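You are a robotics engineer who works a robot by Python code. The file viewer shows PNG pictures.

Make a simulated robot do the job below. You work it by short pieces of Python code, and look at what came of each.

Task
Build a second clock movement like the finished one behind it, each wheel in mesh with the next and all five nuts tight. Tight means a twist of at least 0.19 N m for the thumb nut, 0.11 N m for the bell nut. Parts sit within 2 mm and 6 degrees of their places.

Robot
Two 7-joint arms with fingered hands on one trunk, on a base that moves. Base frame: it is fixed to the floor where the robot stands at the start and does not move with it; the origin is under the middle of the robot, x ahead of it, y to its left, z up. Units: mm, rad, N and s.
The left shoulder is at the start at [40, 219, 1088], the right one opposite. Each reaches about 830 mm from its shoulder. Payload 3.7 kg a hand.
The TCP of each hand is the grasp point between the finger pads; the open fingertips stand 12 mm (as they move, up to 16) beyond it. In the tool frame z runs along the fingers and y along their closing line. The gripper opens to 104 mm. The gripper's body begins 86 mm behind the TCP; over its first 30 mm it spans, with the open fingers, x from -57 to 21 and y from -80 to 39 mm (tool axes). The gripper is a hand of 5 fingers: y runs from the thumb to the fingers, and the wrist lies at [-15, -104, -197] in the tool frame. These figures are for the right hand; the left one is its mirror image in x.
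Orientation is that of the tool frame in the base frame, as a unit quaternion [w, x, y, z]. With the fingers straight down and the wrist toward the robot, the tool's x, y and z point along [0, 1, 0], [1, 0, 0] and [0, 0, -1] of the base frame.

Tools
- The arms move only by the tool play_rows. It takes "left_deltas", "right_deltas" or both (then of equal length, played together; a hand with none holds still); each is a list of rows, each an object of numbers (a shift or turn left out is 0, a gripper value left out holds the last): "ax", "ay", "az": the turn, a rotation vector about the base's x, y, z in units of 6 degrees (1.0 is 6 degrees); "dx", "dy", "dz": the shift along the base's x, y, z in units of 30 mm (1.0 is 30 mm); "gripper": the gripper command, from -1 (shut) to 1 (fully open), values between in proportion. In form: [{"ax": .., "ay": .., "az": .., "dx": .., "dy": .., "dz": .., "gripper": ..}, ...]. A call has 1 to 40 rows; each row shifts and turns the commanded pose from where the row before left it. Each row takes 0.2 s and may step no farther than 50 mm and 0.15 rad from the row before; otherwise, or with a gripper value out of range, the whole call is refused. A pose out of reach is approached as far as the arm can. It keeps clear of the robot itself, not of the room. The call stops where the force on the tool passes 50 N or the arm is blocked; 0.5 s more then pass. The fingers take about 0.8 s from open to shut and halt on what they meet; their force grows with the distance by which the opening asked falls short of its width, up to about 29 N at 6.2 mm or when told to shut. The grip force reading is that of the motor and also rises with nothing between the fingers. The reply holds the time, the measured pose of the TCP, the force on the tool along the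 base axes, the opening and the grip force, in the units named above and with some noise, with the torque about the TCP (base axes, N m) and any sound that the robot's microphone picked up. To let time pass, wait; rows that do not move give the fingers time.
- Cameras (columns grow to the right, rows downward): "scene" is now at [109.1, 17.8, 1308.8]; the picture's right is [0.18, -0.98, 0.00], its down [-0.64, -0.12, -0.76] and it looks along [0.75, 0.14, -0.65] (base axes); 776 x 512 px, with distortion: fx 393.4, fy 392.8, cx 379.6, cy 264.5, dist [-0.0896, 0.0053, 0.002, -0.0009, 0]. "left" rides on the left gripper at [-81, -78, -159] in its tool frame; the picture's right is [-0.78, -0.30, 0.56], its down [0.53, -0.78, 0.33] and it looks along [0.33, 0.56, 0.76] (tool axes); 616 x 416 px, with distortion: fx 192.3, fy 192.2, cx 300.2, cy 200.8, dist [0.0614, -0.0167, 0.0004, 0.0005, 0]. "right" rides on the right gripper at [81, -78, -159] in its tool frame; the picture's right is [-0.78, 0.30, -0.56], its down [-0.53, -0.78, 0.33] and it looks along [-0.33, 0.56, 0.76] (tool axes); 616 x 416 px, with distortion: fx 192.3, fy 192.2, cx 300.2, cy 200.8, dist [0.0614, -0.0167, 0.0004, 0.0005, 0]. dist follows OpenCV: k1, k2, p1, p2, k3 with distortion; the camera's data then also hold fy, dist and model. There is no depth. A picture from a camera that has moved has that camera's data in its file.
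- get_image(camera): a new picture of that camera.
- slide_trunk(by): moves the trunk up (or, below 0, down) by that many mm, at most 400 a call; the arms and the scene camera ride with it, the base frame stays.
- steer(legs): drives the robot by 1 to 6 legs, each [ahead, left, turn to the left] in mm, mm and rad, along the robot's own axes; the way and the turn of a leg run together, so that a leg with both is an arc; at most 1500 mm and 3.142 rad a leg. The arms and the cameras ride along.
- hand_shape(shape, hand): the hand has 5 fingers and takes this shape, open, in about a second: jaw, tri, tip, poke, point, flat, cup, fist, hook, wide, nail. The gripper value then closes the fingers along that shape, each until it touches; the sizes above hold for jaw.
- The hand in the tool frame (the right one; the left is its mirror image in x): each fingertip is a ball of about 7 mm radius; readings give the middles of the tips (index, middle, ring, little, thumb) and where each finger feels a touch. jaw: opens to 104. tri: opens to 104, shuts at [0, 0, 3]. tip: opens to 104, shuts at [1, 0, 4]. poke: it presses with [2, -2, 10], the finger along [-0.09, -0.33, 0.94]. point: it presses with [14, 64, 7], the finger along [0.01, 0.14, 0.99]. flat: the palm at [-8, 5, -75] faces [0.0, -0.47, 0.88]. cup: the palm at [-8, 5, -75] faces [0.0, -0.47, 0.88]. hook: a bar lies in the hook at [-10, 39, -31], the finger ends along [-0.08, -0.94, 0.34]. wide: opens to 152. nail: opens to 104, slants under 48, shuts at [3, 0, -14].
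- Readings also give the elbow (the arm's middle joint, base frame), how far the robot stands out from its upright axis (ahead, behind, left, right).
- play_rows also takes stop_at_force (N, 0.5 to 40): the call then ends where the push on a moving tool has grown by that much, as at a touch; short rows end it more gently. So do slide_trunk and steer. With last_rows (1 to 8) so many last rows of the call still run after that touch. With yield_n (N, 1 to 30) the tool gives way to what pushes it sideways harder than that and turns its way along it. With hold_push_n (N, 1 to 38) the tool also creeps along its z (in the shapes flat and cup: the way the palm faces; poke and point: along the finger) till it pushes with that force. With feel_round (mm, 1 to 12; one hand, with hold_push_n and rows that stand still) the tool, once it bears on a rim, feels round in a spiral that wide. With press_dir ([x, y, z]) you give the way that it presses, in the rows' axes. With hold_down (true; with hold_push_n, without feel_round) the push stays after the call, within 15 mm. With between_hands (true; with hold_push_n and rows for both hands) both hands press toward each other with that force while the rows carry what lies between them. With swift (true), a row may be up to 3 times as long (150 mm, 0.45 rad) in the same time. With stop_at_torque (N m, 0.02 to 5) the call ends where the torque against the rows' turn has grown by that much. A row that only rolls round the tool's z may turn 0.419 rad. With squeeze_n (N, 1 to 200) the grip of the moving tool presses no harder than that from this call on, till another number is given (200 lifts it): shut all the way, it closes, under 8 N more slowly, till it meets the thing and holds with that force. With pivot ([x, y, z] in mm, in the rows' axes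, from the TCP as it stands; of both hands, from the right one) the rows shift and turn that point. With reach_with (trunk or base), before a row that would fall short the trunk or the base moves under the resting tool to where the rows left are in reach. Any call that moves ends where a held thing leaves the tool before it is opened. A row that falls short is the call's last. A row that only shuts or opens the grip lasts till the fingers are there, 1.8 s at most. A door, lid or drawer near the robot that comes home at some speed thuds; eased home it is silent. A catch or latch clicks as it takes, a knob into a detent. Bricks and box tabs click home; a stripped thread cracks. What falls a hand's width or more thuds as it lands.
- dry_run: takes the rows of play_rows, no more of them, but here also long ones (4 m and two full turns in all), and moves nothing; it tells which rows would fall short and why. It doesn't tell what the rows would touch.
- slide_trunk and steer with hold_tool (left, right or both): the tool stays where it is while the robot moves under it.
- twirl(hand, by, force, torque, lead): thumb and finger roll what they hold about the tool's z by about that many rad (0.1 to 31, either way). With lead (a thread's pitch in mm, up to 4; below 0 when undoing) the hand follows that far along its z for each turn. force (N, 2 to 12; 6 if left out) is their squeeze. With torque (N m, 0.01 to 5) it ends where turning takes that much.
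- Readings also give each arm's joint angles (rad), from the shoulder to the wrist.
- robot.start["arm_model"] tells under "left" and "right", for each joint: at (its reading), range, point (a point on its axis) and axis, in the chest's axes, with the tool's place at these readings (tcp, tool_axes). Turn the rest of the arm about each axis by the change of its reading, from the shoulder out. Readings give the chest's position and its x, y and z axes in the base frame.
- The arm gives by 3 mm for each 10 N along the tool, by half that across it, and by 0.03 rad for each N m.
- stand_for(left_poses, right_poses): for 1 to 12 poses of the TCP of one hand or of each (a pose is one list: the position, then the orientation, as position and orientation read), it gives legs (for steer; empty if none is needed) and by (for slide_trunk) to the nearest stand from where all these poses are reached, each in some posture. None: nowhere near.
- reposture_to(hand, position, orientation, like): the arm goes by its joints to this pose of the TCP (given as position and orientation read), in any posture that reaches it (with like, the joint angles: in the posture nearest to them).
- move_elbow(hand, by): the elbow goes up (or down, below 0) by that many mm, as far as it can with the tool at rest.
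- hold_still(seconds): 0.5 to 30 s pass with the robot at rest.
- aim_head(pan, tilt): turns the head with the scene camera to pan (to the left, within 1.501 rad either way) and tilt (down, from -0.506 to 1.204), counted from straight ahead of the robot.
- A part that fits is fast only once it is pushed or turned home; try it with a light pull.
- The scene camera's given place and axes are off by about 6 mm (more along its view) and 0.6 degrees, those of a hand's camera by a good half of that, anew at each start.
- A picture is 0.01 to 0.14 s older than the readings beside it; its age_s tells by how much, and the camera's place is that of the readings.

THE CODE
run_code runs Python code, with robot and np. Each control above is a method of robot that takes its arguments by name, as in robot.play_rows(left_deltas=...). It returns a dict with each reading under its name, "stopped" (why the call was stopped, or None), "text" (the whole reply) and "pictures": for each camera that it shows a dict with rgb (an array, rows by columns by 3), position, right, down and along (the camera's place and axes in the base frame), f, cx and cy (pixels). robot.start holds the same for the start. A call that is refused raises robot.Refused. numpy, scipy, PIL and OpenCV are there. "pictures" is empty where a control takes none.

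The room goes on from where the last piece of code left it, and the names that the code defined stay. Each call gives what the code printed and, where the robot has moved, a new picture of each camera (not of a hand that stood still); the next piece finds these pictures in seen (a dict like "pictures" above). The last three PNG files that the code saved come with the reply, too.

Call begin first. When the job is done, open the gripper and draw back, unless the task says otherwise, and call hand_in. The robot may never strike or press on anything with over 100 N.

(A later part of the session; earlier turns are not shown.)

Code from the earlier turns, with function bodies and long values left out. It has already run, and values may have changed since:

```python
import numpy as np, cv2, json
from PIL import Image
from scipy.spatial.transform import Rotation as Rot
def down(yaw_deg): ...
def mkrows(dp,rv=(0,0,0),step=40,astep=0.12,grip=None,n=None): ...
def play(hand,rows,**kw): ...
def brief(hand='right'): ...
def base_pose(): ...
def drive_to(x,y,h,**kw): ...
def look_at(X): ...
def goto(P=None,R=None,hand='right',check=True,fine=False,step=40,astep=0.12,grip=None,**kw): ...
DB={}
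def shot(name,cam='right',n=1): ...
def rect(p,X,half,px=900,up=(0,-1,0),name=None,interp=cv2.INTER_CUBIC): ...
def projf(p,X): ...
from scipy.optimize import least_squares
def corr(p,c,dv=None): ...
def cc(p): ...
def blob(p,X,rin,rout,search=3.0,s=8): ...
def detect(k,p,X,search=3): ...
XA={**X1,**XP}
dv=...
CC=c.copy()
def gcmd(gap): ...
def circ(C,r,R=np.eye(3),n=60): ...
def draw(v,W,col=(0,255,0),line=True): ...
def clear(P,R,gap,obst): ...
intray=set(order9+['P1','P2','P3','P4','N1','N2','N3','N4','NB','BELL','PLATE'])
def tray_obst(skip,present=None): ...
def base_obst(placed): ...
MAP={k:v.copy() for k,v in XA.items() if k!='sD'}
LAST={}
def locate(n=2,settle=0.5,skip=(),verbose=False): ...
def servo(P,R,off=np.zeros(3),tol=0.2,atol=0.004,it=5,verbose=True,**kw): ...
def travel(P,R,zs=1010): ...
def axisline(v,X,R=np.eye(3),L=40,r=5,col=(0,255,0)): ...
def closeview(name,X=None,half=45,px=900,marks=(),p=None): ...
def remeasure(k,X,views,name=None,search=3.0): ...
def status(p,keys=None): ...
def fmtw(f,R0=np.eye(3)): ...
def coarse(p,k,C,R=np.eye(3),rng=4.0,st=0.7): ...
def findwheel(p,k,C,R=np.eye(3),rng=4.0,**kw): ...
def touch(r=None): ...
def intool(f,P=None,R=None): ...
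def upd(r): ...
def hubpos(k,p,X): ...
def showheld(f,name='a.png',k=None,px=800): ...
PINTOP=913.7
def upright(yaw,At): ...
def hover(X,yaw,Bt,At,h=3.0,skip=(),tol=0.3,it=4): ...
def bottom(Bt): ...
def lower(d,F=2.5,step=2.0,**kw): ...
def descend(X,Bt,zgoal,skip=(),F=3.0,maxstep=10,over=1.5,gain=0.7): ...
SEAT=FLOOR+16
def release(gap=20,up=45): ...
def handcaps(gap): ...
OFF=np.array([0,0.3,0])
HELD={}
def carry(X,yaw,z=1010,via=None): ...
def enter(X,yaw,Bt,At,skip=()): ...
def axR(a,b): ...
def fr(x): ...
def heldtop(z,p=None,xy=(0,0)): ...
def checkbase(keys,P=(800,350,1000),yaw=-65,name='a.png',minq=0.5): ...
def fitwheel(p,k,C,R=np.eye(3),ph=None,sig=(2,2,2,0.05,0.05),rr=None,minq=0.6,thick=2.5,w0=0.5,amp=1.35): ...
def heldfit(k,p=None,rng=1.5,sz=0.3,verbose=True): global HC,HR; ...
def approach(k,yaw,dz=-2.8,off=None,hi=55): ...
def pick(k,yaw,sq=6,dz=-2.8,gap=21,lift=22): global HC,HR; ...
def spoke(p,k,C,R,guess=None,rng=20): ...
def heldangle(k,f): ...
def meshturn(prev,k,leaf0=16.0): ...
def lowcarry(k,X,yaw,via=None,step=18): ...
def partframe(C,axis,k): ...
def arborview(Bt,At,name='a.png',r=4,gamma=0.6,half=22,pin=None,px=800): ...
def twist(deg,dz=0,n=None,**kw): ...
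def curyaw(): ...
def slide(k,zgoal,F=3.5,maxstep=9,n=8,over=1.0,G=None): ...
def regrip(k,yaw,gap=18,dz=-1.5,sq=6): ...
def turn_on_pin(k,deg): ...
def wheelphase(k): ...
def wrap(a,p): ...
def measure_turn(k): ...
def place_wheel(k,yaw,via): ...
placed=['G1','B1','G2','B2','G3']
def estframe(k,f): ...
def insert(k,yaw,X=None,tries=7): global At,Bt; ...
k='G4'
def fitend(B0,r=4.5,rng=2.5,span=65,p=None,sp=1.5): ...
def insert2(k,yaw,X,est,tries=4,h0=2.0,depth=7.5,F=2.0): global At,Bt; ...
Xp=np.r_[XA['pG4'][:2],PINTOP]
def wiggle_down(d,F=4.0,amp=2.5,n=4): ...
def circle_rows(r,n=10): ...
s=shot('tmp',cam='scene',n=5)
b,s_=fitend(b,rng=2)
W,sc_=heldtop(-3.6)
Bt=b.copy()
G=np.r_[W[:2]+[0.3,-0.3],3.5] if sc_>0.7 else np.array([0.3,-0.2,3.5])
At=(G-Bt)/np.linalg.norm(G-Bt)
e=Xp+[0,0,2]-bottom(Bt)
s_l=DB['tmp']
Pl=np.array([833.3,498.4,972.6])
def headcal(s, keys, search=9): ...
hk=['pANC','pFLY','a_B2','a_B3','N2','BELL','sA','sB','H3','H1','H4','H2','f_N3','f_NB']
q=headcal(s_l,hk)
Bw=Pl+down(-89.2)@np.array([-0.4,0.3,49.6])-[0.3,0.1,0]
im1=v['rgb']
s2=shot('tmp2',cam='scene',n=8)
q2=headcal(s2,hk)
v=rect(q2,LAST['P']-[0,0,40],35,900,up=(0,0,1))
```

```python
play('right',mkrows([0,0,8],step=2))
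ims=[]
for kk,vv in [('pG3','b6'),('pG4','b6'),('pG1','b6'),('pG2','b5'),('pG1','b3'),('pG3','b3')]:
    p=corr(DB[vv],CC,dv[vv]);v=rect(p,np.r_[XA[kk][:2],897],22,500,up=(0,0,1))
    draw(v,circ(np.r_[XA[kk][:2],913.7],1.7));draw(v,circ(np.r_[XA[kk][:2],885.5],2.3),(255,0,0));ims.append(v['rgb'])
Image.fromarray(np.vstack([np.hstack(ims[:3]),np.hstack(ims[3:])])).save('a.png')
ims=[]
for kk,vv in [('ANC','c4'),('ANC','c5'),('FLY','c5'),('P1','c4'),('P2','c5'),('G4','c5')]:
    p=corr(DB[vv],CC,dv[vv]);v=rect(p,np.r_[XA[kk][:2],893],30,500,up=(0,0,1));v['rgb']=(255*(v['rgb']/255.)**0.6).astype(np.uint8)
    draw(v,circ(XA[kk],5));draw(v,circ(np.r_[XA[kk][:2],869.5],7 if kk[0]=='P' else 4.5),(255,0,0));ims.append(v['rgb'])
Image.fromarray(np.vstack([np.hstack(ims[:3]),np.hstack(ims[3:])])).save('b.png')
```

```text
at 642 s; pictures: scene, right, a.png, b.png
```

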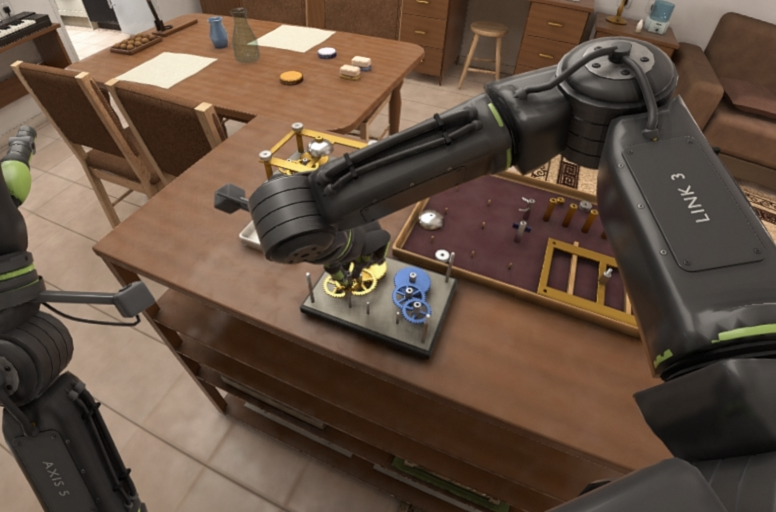

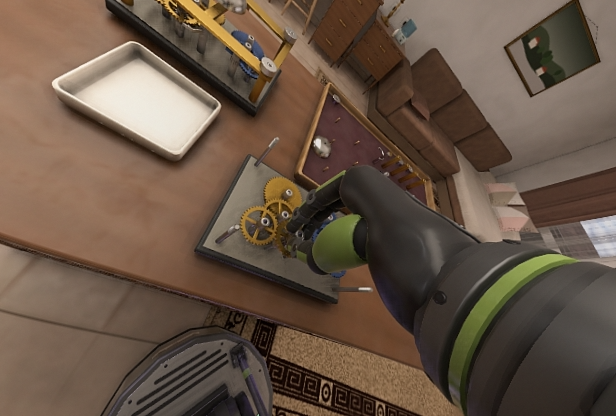

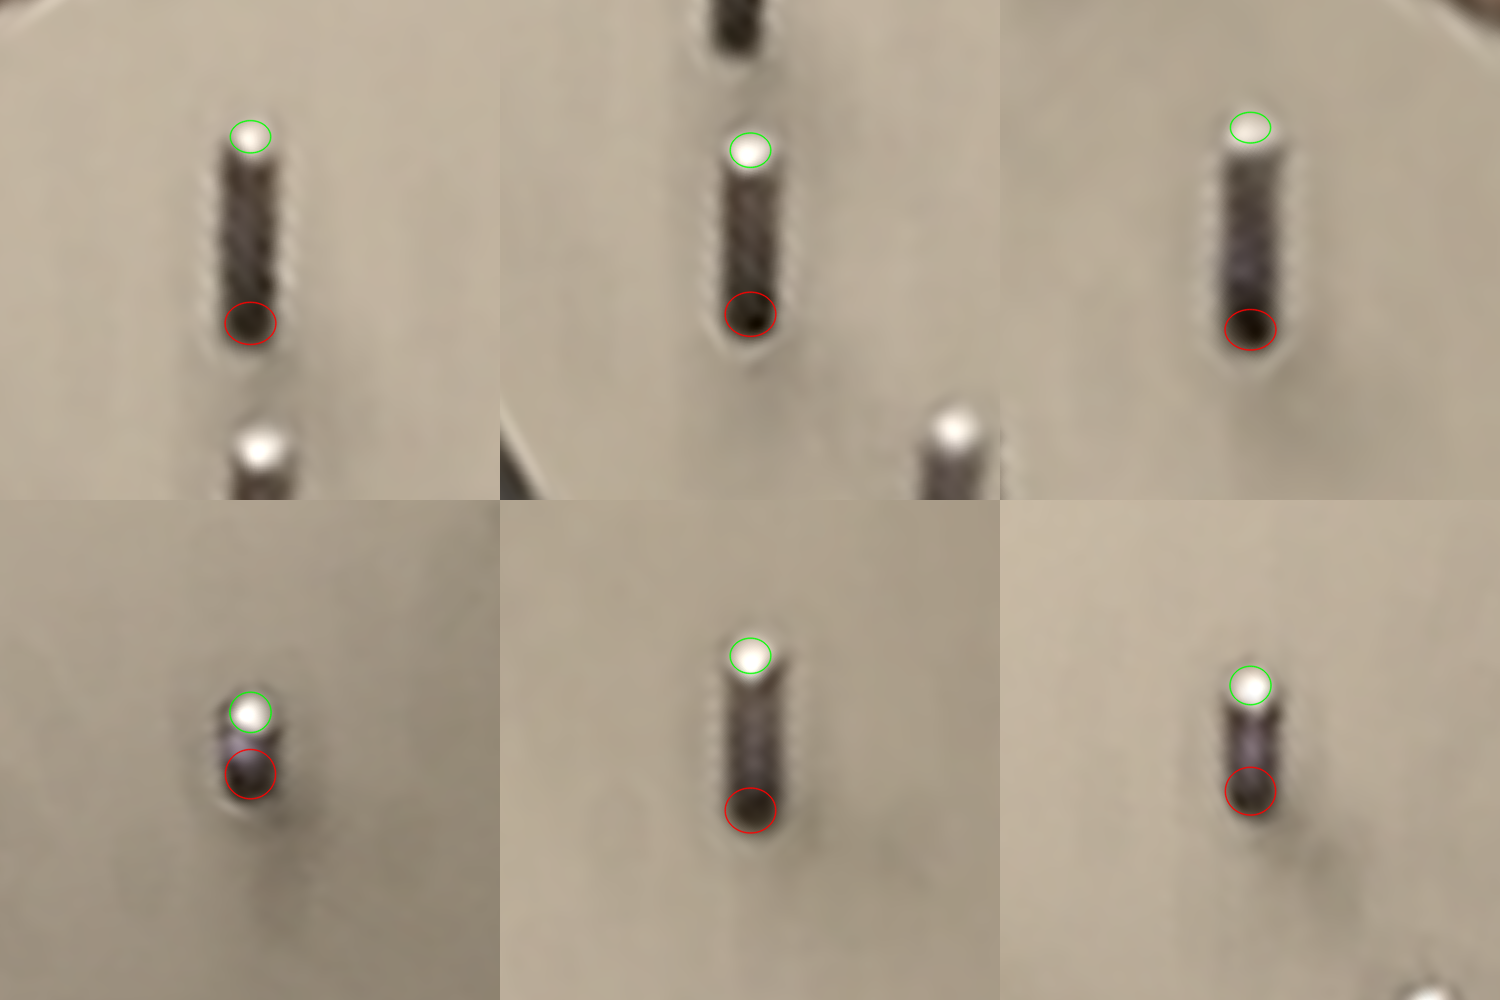

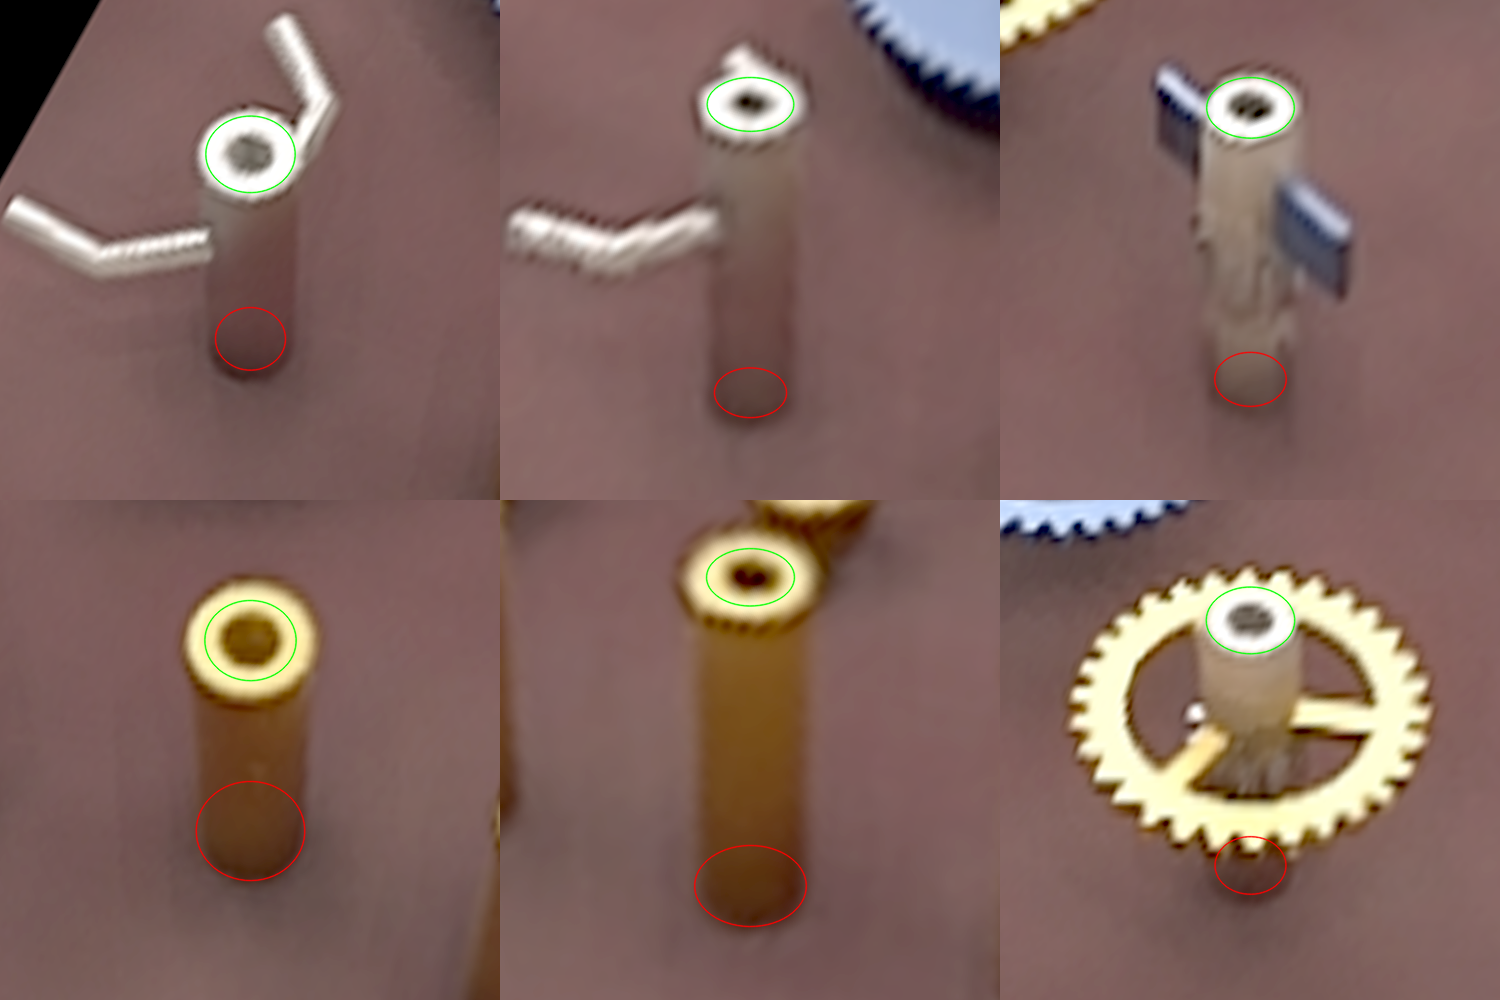

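```python
FLOOR=869.6;SEAT=885.6
play('right',mkrows([-14,9,2],step=3));locate(n=6)
b,s_=fitend(np.array([1.6,-1.6,43.5]),r=5.6,span=50);print(b,s_)
v=arborview(b,At,r=5.6,half=32,px=1000,gamma=0.8)
if s_>11:
    Bt=b.copy();G=np.array([0.3,-0.2,3.5]);At=(G-Bt)/np.linalg.norm(G-Bt);print(At.round(3).tolist())
    ok=insert2(k,-89,Xp,None,tries=3,F=2.5);print(ok)
    if ok:
        h,r=slide(k,SEAT,G=G,F=4);measure_turn(k)
showheld(None,name='b.png')
```

```text
[ 1.3 -1.7 43.5] 15.047460100782065
[-0.026, 0.037, -0.999]
  err [0.68, 0.44, -3.03] [-6.1, 3.3, 2.4] n 2 rms 0.06
  err [-0.85, -0.38, -1.64] [-2.4, 2.5, 1.7] n 2 rms 0.18
aim err [-0.6, -0.08, -0.19] Bt [1.35, -1.7, 43.5] 2
bottom-pin [-1.2 -0.5 -0.8] [-0.9, -0.3, 0.9] stopped in row 6 (right hand): the force on the tool changed by as much as was asked; the commanded pose now lies on the row's line, as far along as the tool got [[4.2, 3.2, 2.5], [-4.6, 4.2, 4.2], None, None, [-1.4, -5.1, 2.7]]
aim err [-0.32, 0.01, -0.4] Bt [1.35, -1.7, 43.5] 3
bottom-pin [-0.3 -1.1 -1.1] [0.6, 0.3, 0.4] stopped in row 6 (right hand): the force on the tool changed by as much as was asked; the commanded pose now lies on the row's line, as far along as the tool got [[4.4, 3.2, 3.4], [-4.9, 3.6, 3.7], None, None, [-1.5, -5.4, 3.0]]
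aim err [0.06, 0.02, -0.22] Bt [1.35, -1.7, 43.5] 4
bottom-pin [ 1.   0.  -0.6] [0.3, 0.3, 1.8] stopped in row 5 (right hand): the force on the tool changed by as much as was asked; the commanded pose now lies on the row's line, as far along as the tool got [[3.5, 3.5, 4.1], [-5.6, 3.9, 3.8], None, None, [-0.7, -4.9, 3.4]]
False
at 664 s; pictures: scene, right, a.png, b.png
```

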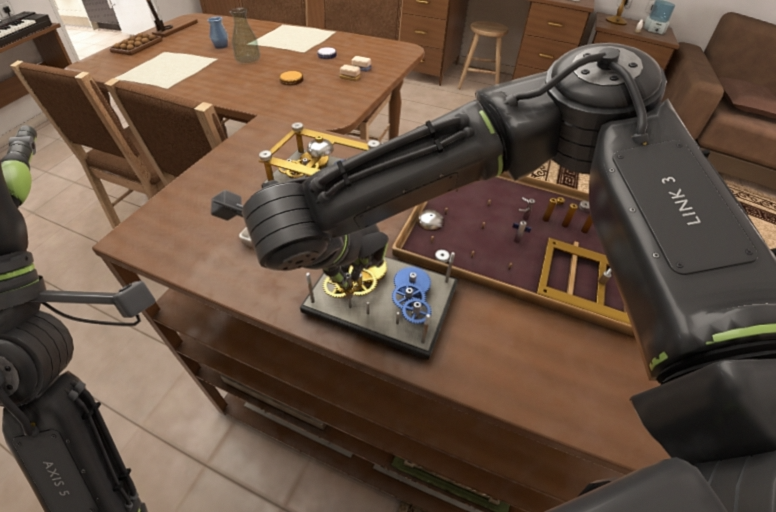

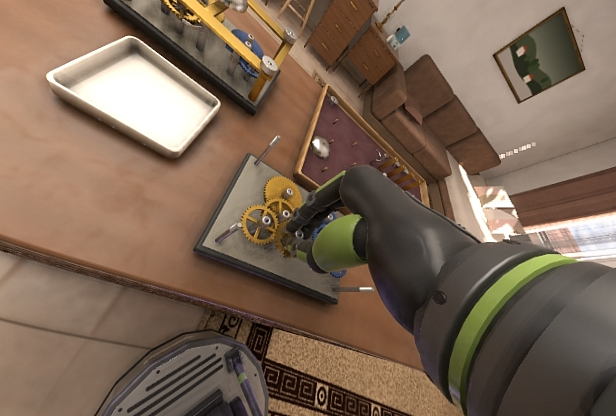

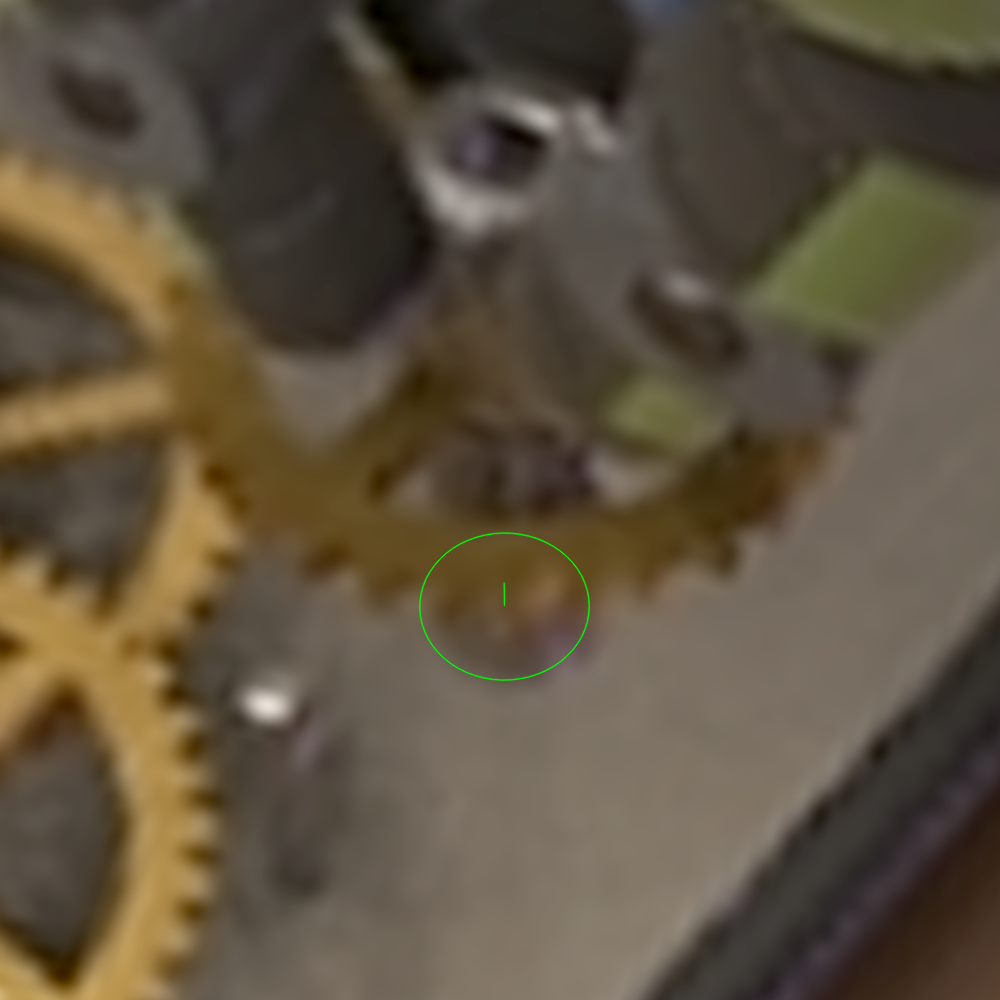

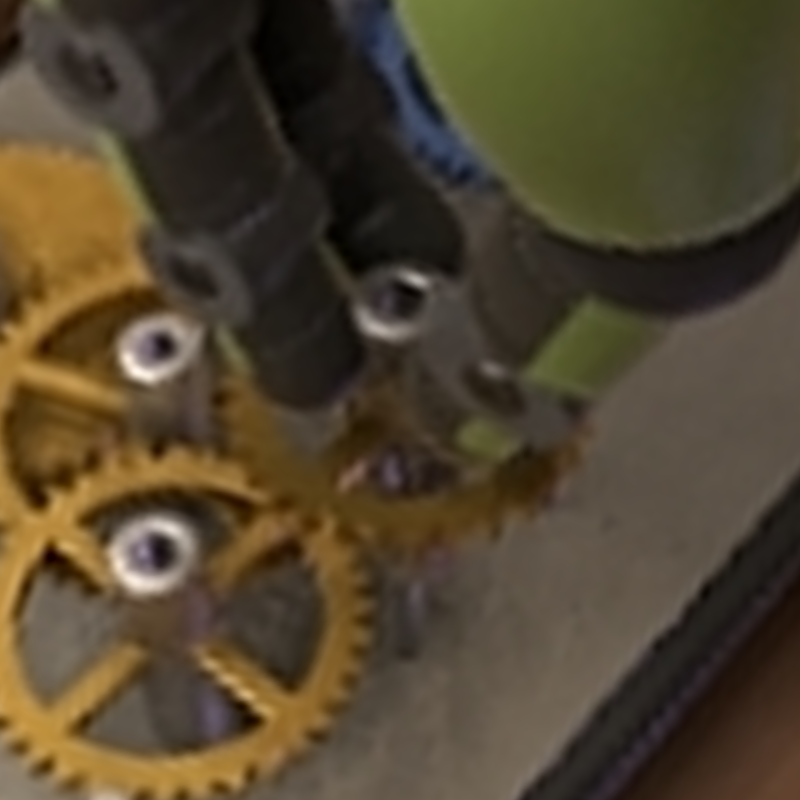

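```python
HEADC=np.array([-3.6,-0.4,7.0,-3.6,-0.5,-3.4])
def twoview(X,r=5.6,name='a.png',half=16,pr=2.4,B=None,zb=None):
    locate(n=8);ph=LAST['p'];s=corr(shot('tmp2',cam='scene',n=10),np.zeros(6),HEADC)
    ims=[];dirs=[]
    for p in (ph,s):
        v=rect(p,X-[0,0,4],half,800,up=(0,0,1));g=v['rgb'].astype(float)
        lo,hi=np.percentile(g[300:,150:650],[1,99]);v['rgb']=(255*np.clip((g-lo*0.8)/(hi*1.1-lo*0.8),0,1)).astype(np.uint8)
        rt=v['right']
        for sgn in(-1,1):
            draw(v,np.array([X+sgn*pr*rt-[0,0,14],X+sgn*pr*rt-[0,0,28]]),(255,0,0))
        draw(v,circ(X,r),(0,255,0))
        ims.append(v['rgb']);dirs.append(rt[:2].round(2).tolist())
    Image.fromarray(np.hstack(ims)).save(name);print('right dirs',dirs,'px/mm',400/half,'est bottom-pin',bottom(Bt)-X,LAST['ob'])
Bt=np.array([0.9,-2.1,43.5])
e=Xp+[0,0,1.0]-bottom(Bt);play('right',mkrows(e*0.9,step=2))
twoview(Xp)
```

```text
right dirs [[-0.72, 0.7], [-0.83, -0.56]] px/mm 25.0 est bottom-pin [-0.6 -0.1  4.2] ['sA', 'a_G2', 'a_G3']
at 665 s; pictures: scene, a.png
```

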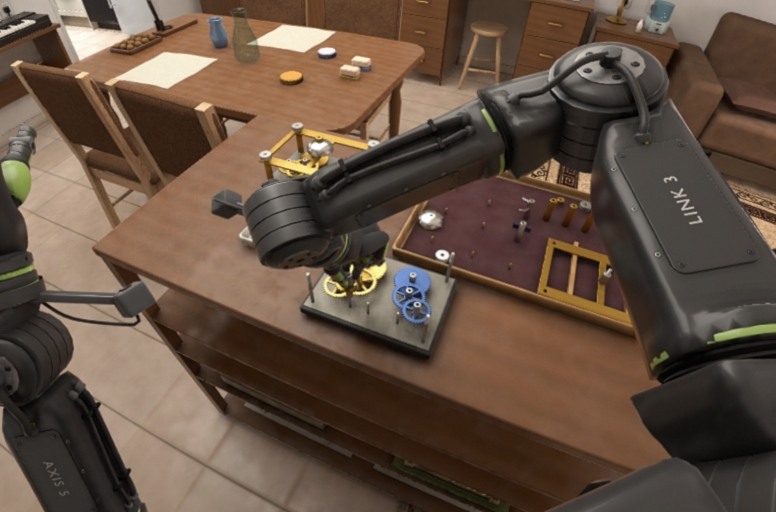

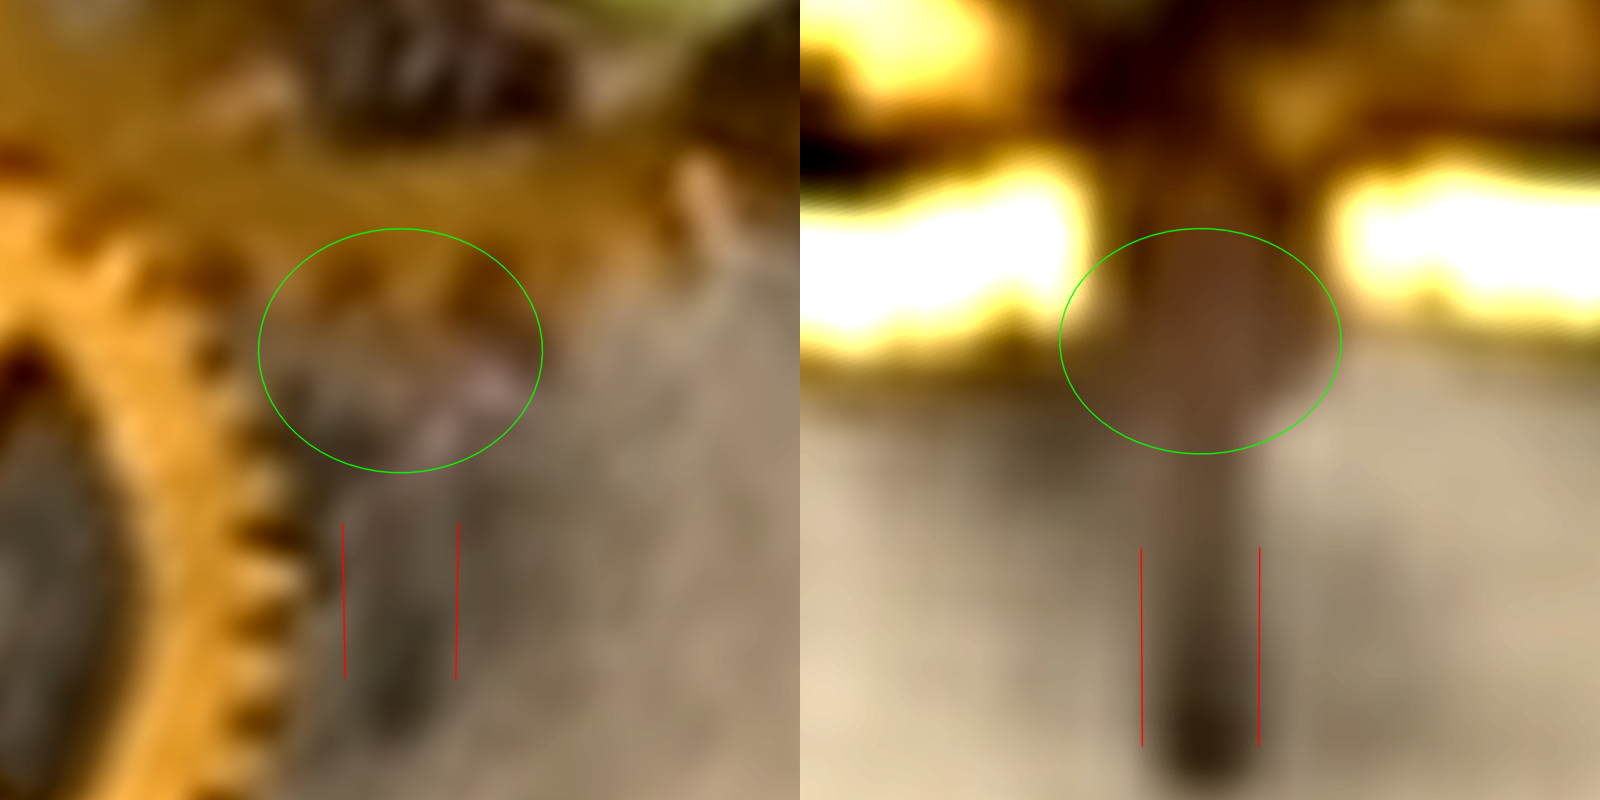

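```python
Bt=np.array([0.8,-2.7,43.5])
play('right',mkrows([0.7,-0.5,-3.0],step=1.5))
twoview(Xp)
```

```text
right dirs [[-0.71, 0.7], [-0.83, -0.56]] px/mm 25.0 est bottom-pin [1.  0.8 2.4] ['sB', 'a_G2', 'a_G3']
at 666 s; pictures: scene, right, a.png
```

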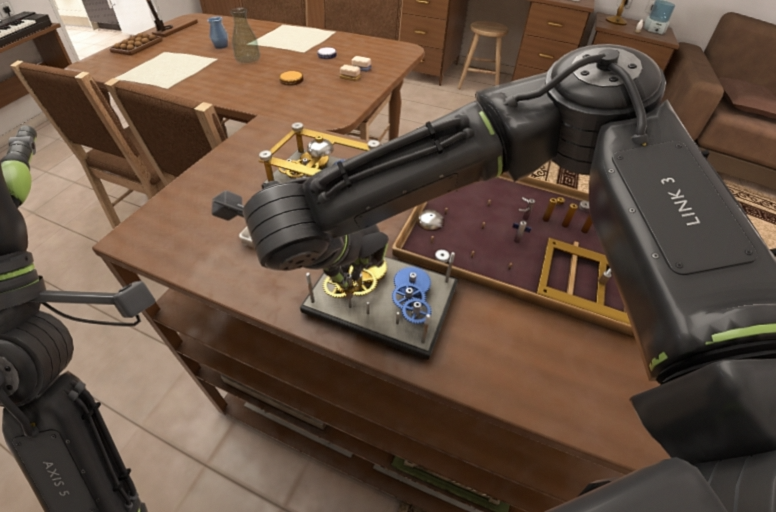

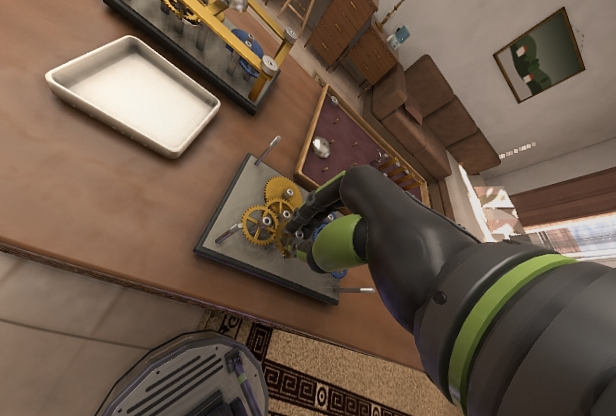

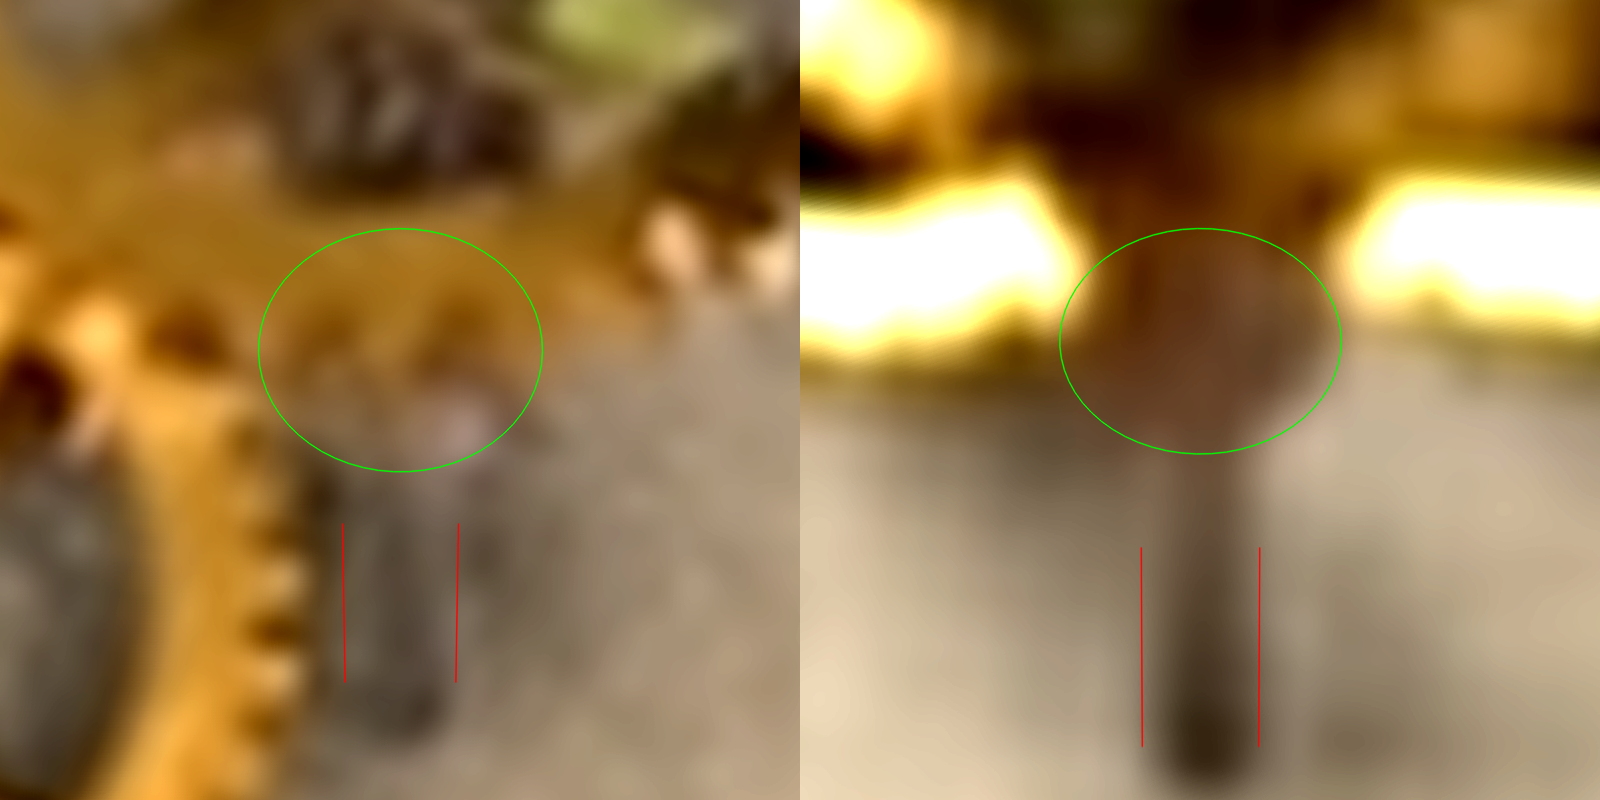

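```python
r=play('right',mkrows([-0.45,-0.2,-1.2],n=1)+mkrows([0,0,-7],step=1.0),stop_at_force=4)
locate();d=bottom(Bt)-Xp;print(d,brief(),touch())
if d[2]<-3:
    h,r=slide(k,SEAT,G=G,F=4);measure_turn(k)
showheld(None,name='b.png')
```

```text
[-0.7 -0.  -7.7] t=668.6 right p=[847.1 489.5 950.7] yaw=-89.2 z=(-0.024,-0.034,-0.999) F=[-0.1, -0.4, -1.0] T=[0.01, -0.02, -0.02] gap=1.7 gf=6.6 stop=None [[3.8, 3.1, 3.7], [-5.2, 4.0, 4.6], None, None, [-0.4, -4.9, 2.6]]
held: no fit
  above goal 13.15 grip off [1.45, 0.77] F [0.6, -0.2, -1.1] gap 1.7 None
held: no fit
  above goal 4.52 grip off [0.28, -0.19] F [-0.2, 0.4, 0.0] gap 1.6 None
held: no fit
  above goal 0.55 grip off [-0.3, 0.19] F [2.7, 1.4, 2.2] gap 0.8 None
G4 spoke 2.0 teeth 2.0
at 675 s; pictures: scene, right, b.png
```

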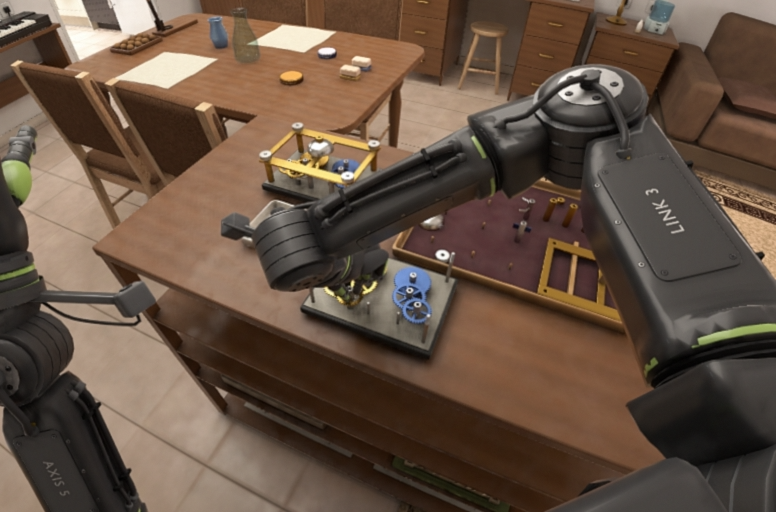

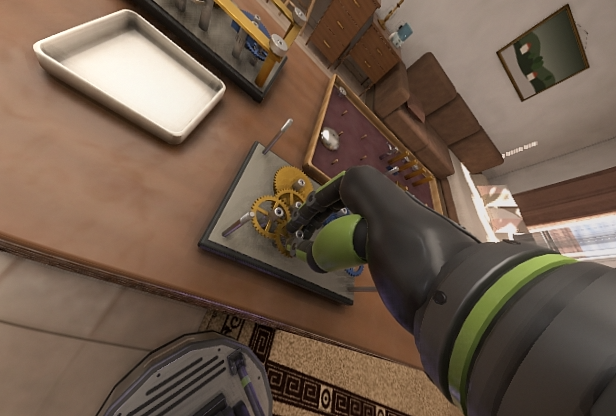

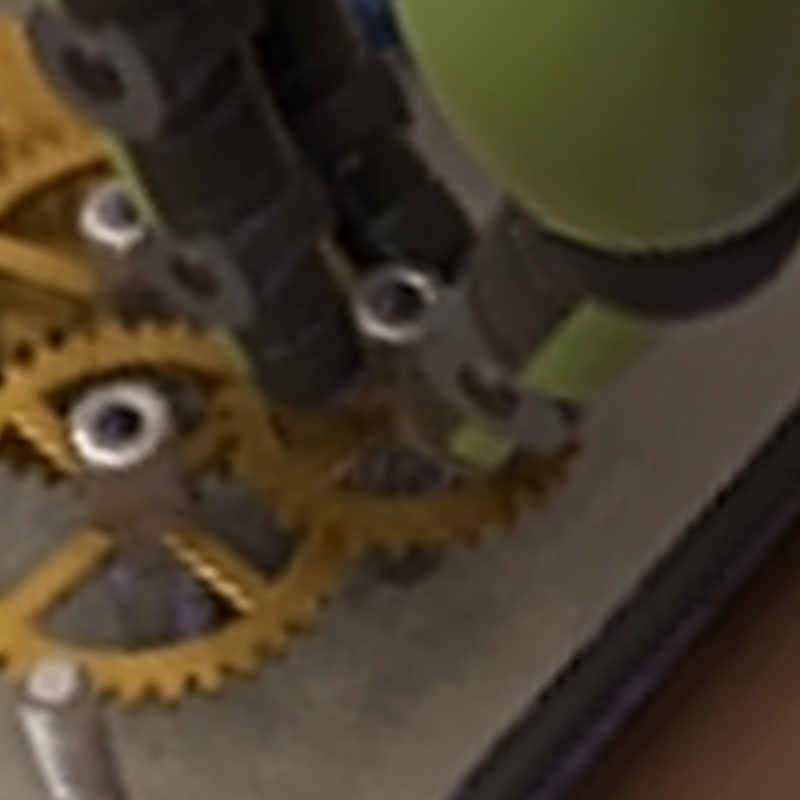

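```python
print(release(gap=15,up=55))
MAP['a_G4']=np.r_[XA['pG4'][:2],XA['G4'][2]+16];placed.append('G4')
checkbase(['G2','B2','G3','B3','G4'],P=(810,390,1005),yaw=-55);measure_turn('G4');print(LAST['ob'])
RV={}
ims=[]
for kk,vv in [('FLY','c5'),('FLY','c3'),('FLY','c2'),('ANC','c4'),('ANC','c5'),('ANC','c3')]:
    p=corr(DB[vv],CC,dv[vv]);v=rect(p,XA[kk]-[0,0,14],32,500,up=(0,0,1));RV[kk,vv]=v
    u=np.array([np.cos(.068),np.sin(.068),0])
    if kk=='FLY': draw(v,np.array([XA[kk]-[0,0,14]-19*u,XA[kk]-[0,0,14]+19*u]))
    ims.append(v['rgb'])
Image.fromarray(np.vstack([np.hstack(ims[:3]),np.hstack(ims[3:])])).save('b.png')
```

```text
True
loc [ 812.8  388.6 1005.8] read [ 812.8  388.6 1006. ] cam [ 812.7  388.2 1006.7] n 8 rms 0.18
G2 rim [0.15, 0.15, -0.12] tilt [0.5, -3.5] ph 0.67 n 7 | top [0.11, -0.04] 0.98
B2 rim [0.17, 0.57, -0.06] tilt [-0.4, -0.7] ph 5.23 n 6 | top [-0.03, 0.03] 0.95
G3 rim [-0.0, 0.25, -0.16] tilt [0.1, -0.1] ph 7.88 n 7 | top [0.0, 0.15] 0.97
B3 rim [-0.29, 0.12, -0.05] tilt [-0.3, 0.5] ph 10.65 n 7 | top [-0.2, -0.0] 0.93
G4 rim [0.08, 0.08, -0.15] tilt [0.8, -1.8] ph 7.57 n 8 | top [0.17, -0.07] 0.97
G4 spoke -1.0 teeth -1.1818305685658528
['sA', 'sB', 'a_G2', 'a_B2', 'a_G3', 'f_N3', 'a_B3', 'a_G4']
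at 681 s; pictures: scene, right, a.png, b.png
```

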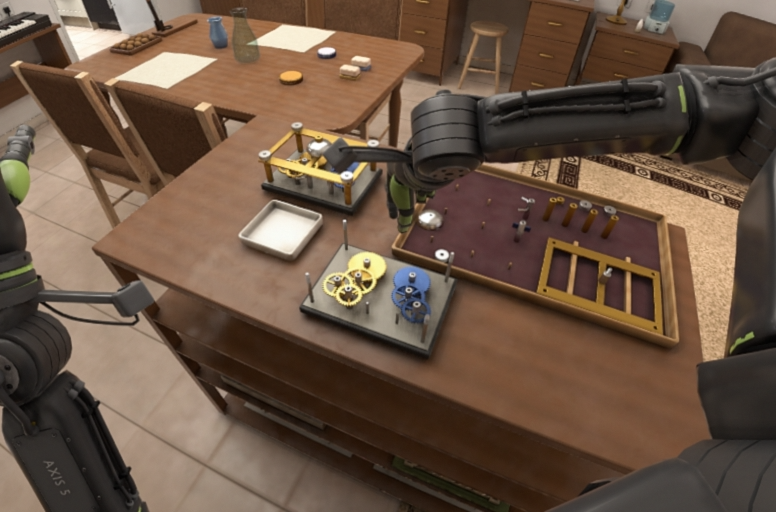

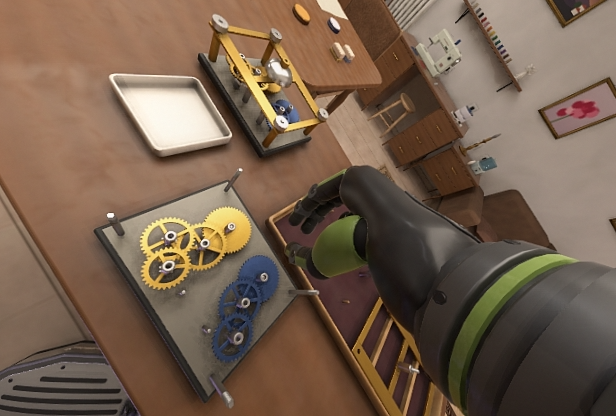

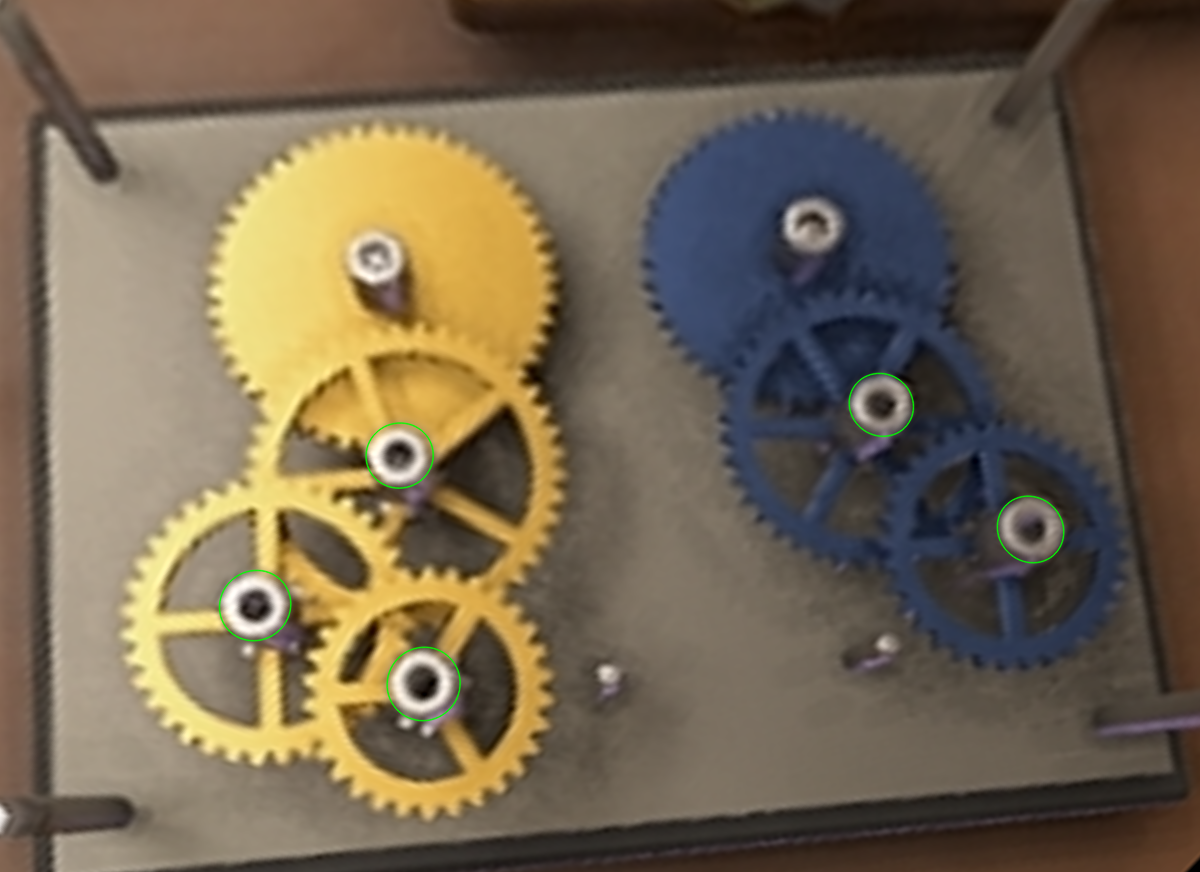

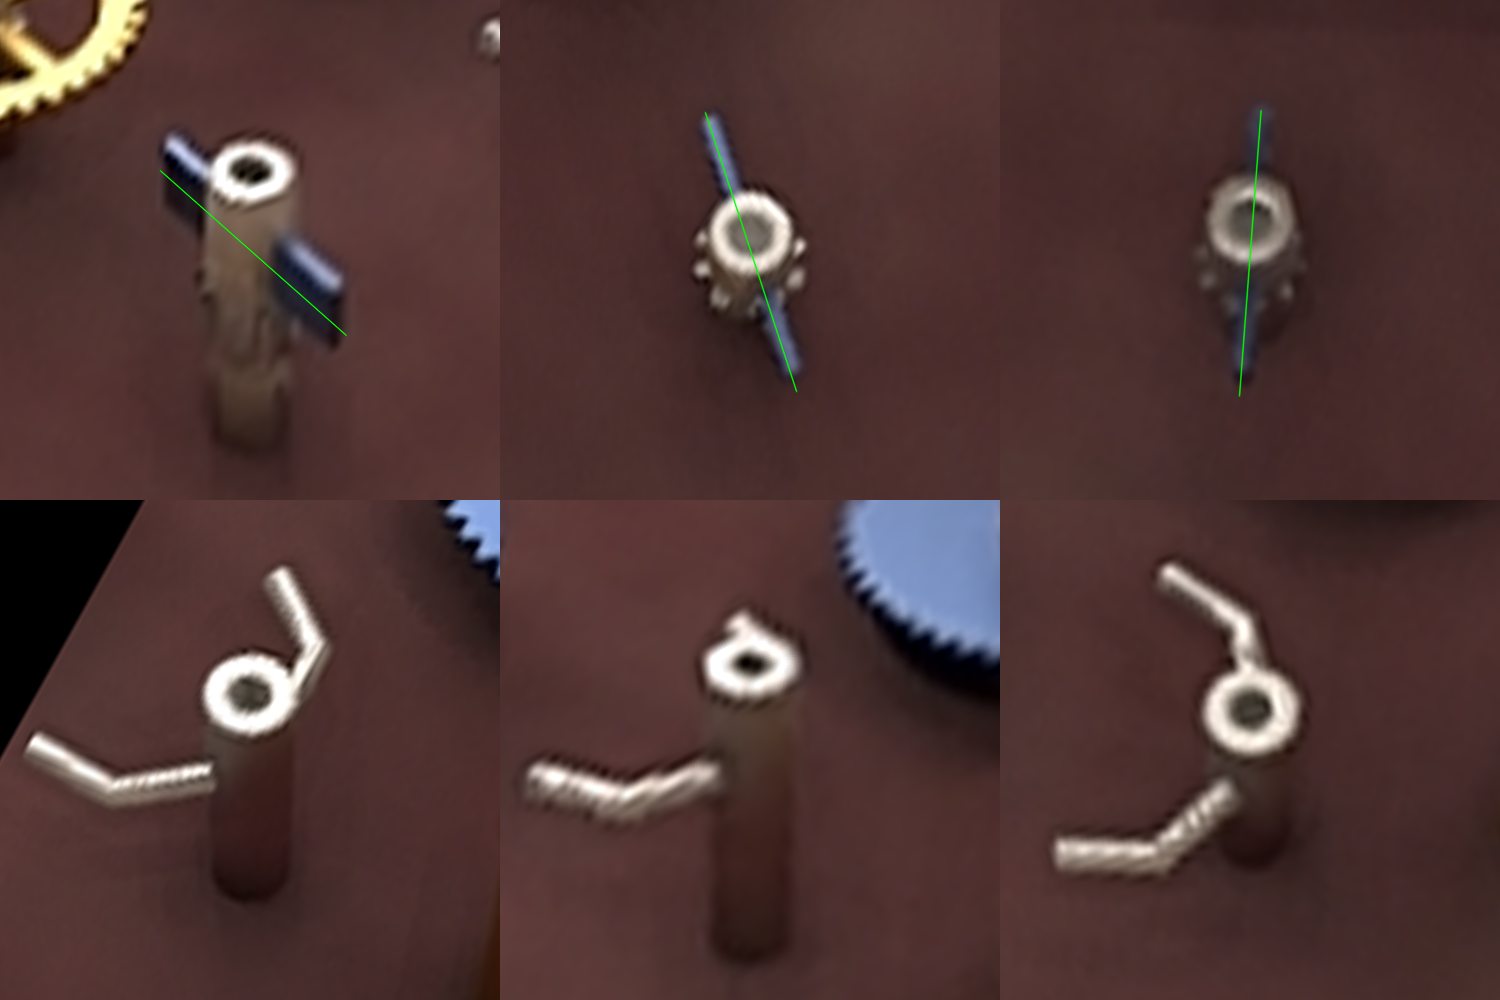

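```python
x,y,h=base_pose();drive_to(x+45,y+62,h);look_at([810,440,900])
def pick2(k,yaw,sq=6,dz=-2.8,gap=21,lift=24,off=None,need=3):
    play('right',mkrows([0,0,0],grip=gcmd(gap)))
    Rk=down(yaw);off=OFF if off is None else off
    # look at it first, from beside
    side=MAP[k]-Rk@np.array([28,-22,0])+[0,0,60]
    if not travel(side,Rk,zs=1000): return False
    locate(skip=(k,),n=3);uv,sc_,W=detect(k,LAST['p'],MAP[k],3);print('seen',(W-MAP[k])[:2],round(sc_,2))
    if sc_<0.8: print('part not confirmed');return False
    if np.linalg.norm(W-MAP[k])>0.6: MAP[k][:2]=W[:2]
    T=MAP[k]-Rk@off
    goto(T+[0,0,40],Rk,step=15);goto(T+[0,0,18],Rk,step=15);locate(skip=(k,))
    rv=Rot.from_matrix(Rk@LAST['R'].T).as_rotvec()
    play('right',mkrows(T+[0,0,13]-LAST['P'],rv,step=10));locate(skip=(k,))
    uv,sc_,W=detect(k,LAST['p'],MAP[k],3);print('seen again',(W-MAP[k])[:2],round(sc_,2))
    r=play('right',mkrows(T+[0,0,dz+1.5]-LAST['P'],step=5),stop_at_force=3)
    if r['stopped']: print(brief());return False
    servo(T+[0,0,dz],Rk,tol=0.35,it=3,atol=0.015,skip=(k,),verbose=False)
    uv,sc_,W=detect(k,LAST['p'],MAP[k],3);print('between fingers',(W-MAP[k])[:2],round(sc_,2),'part in tool',(LAST['R'].T@(MAP[k]-LAST['P'])).round(2).tolist(),touch())
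    if sc_<0.5: print('part not between the fingers?');return False
    r=play('right',mkrows([0,0,0],grip=-1),squeeze_n=sq)
    locate(skip=(k,),settle=1.0,n=3);print(brief(),touch())
    HELD.update(k=k,top=LAST['R'].T@(MAP[k]-LAST['P']),Rpick=LAST['R'].copy(),f=None)
    tc=touch()
    if tc is None or sum(t is not None for t in tc)<need: print('too few contacts');return False
    r=play('right',mkrows([0,0,lift],step=3),stop_at_force=5);print(brief(),touch())
    if r['stopped']: return False
    MAP.pop(k,None);intray.discard(k);locate(n=5,settle=0.6);return True
k='FLY'
ok=pick2(k,-86,dz=-2.5);print(ok)
Bt=np.array([0,0,HELD['top'][2]+XA[k][2]-FLOOR]);At=np.array([0,0,-1.]);print(Bt)
v=arborview(Bt,At,r=5.6,half=36,px=1000,gamma=0.7)
```

```text
drive None [639.5 938.5] -0.788
seen [ 0.1 -0.3] 0.84
seen again [ 0.4 -0.1] 0.65
between fingers [0.3 0.1] 0.75 part in tool [-0.11, 0.58, -1.96] None
t=697.9 right p=[649.6 192.7 913.8] yaw=-85.9 z=(-0.002,0.002,-1.000) F=[-1.4, -0.3, -1.0] T=[-0.01, 0.03, 0.02] gap=4.0 gf=6.1 stop=None [[5.2, 2.3, 5.1], [-5.0, 5.5, 4.7], None, None, [-0.7, -3.4, 3.3]]
t=699.9 right p=[650.1 192.  937.7] yaw=-86.0 z=(-0.002,0.004,-1.000) F=[-0.7, -1.2, -0.7] T=[-0.01, 0.02, -0.01] gap=2.7 gf=6.0 stop=None [[4.9, 2.7, 3.7], [-5.7, 4.9, 4.2], None, None, [-1.5, -4.3, 3.1]]
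True
[ 0.  0. 45.]
at 701 s; pictures: scene, right, left, a.png
```

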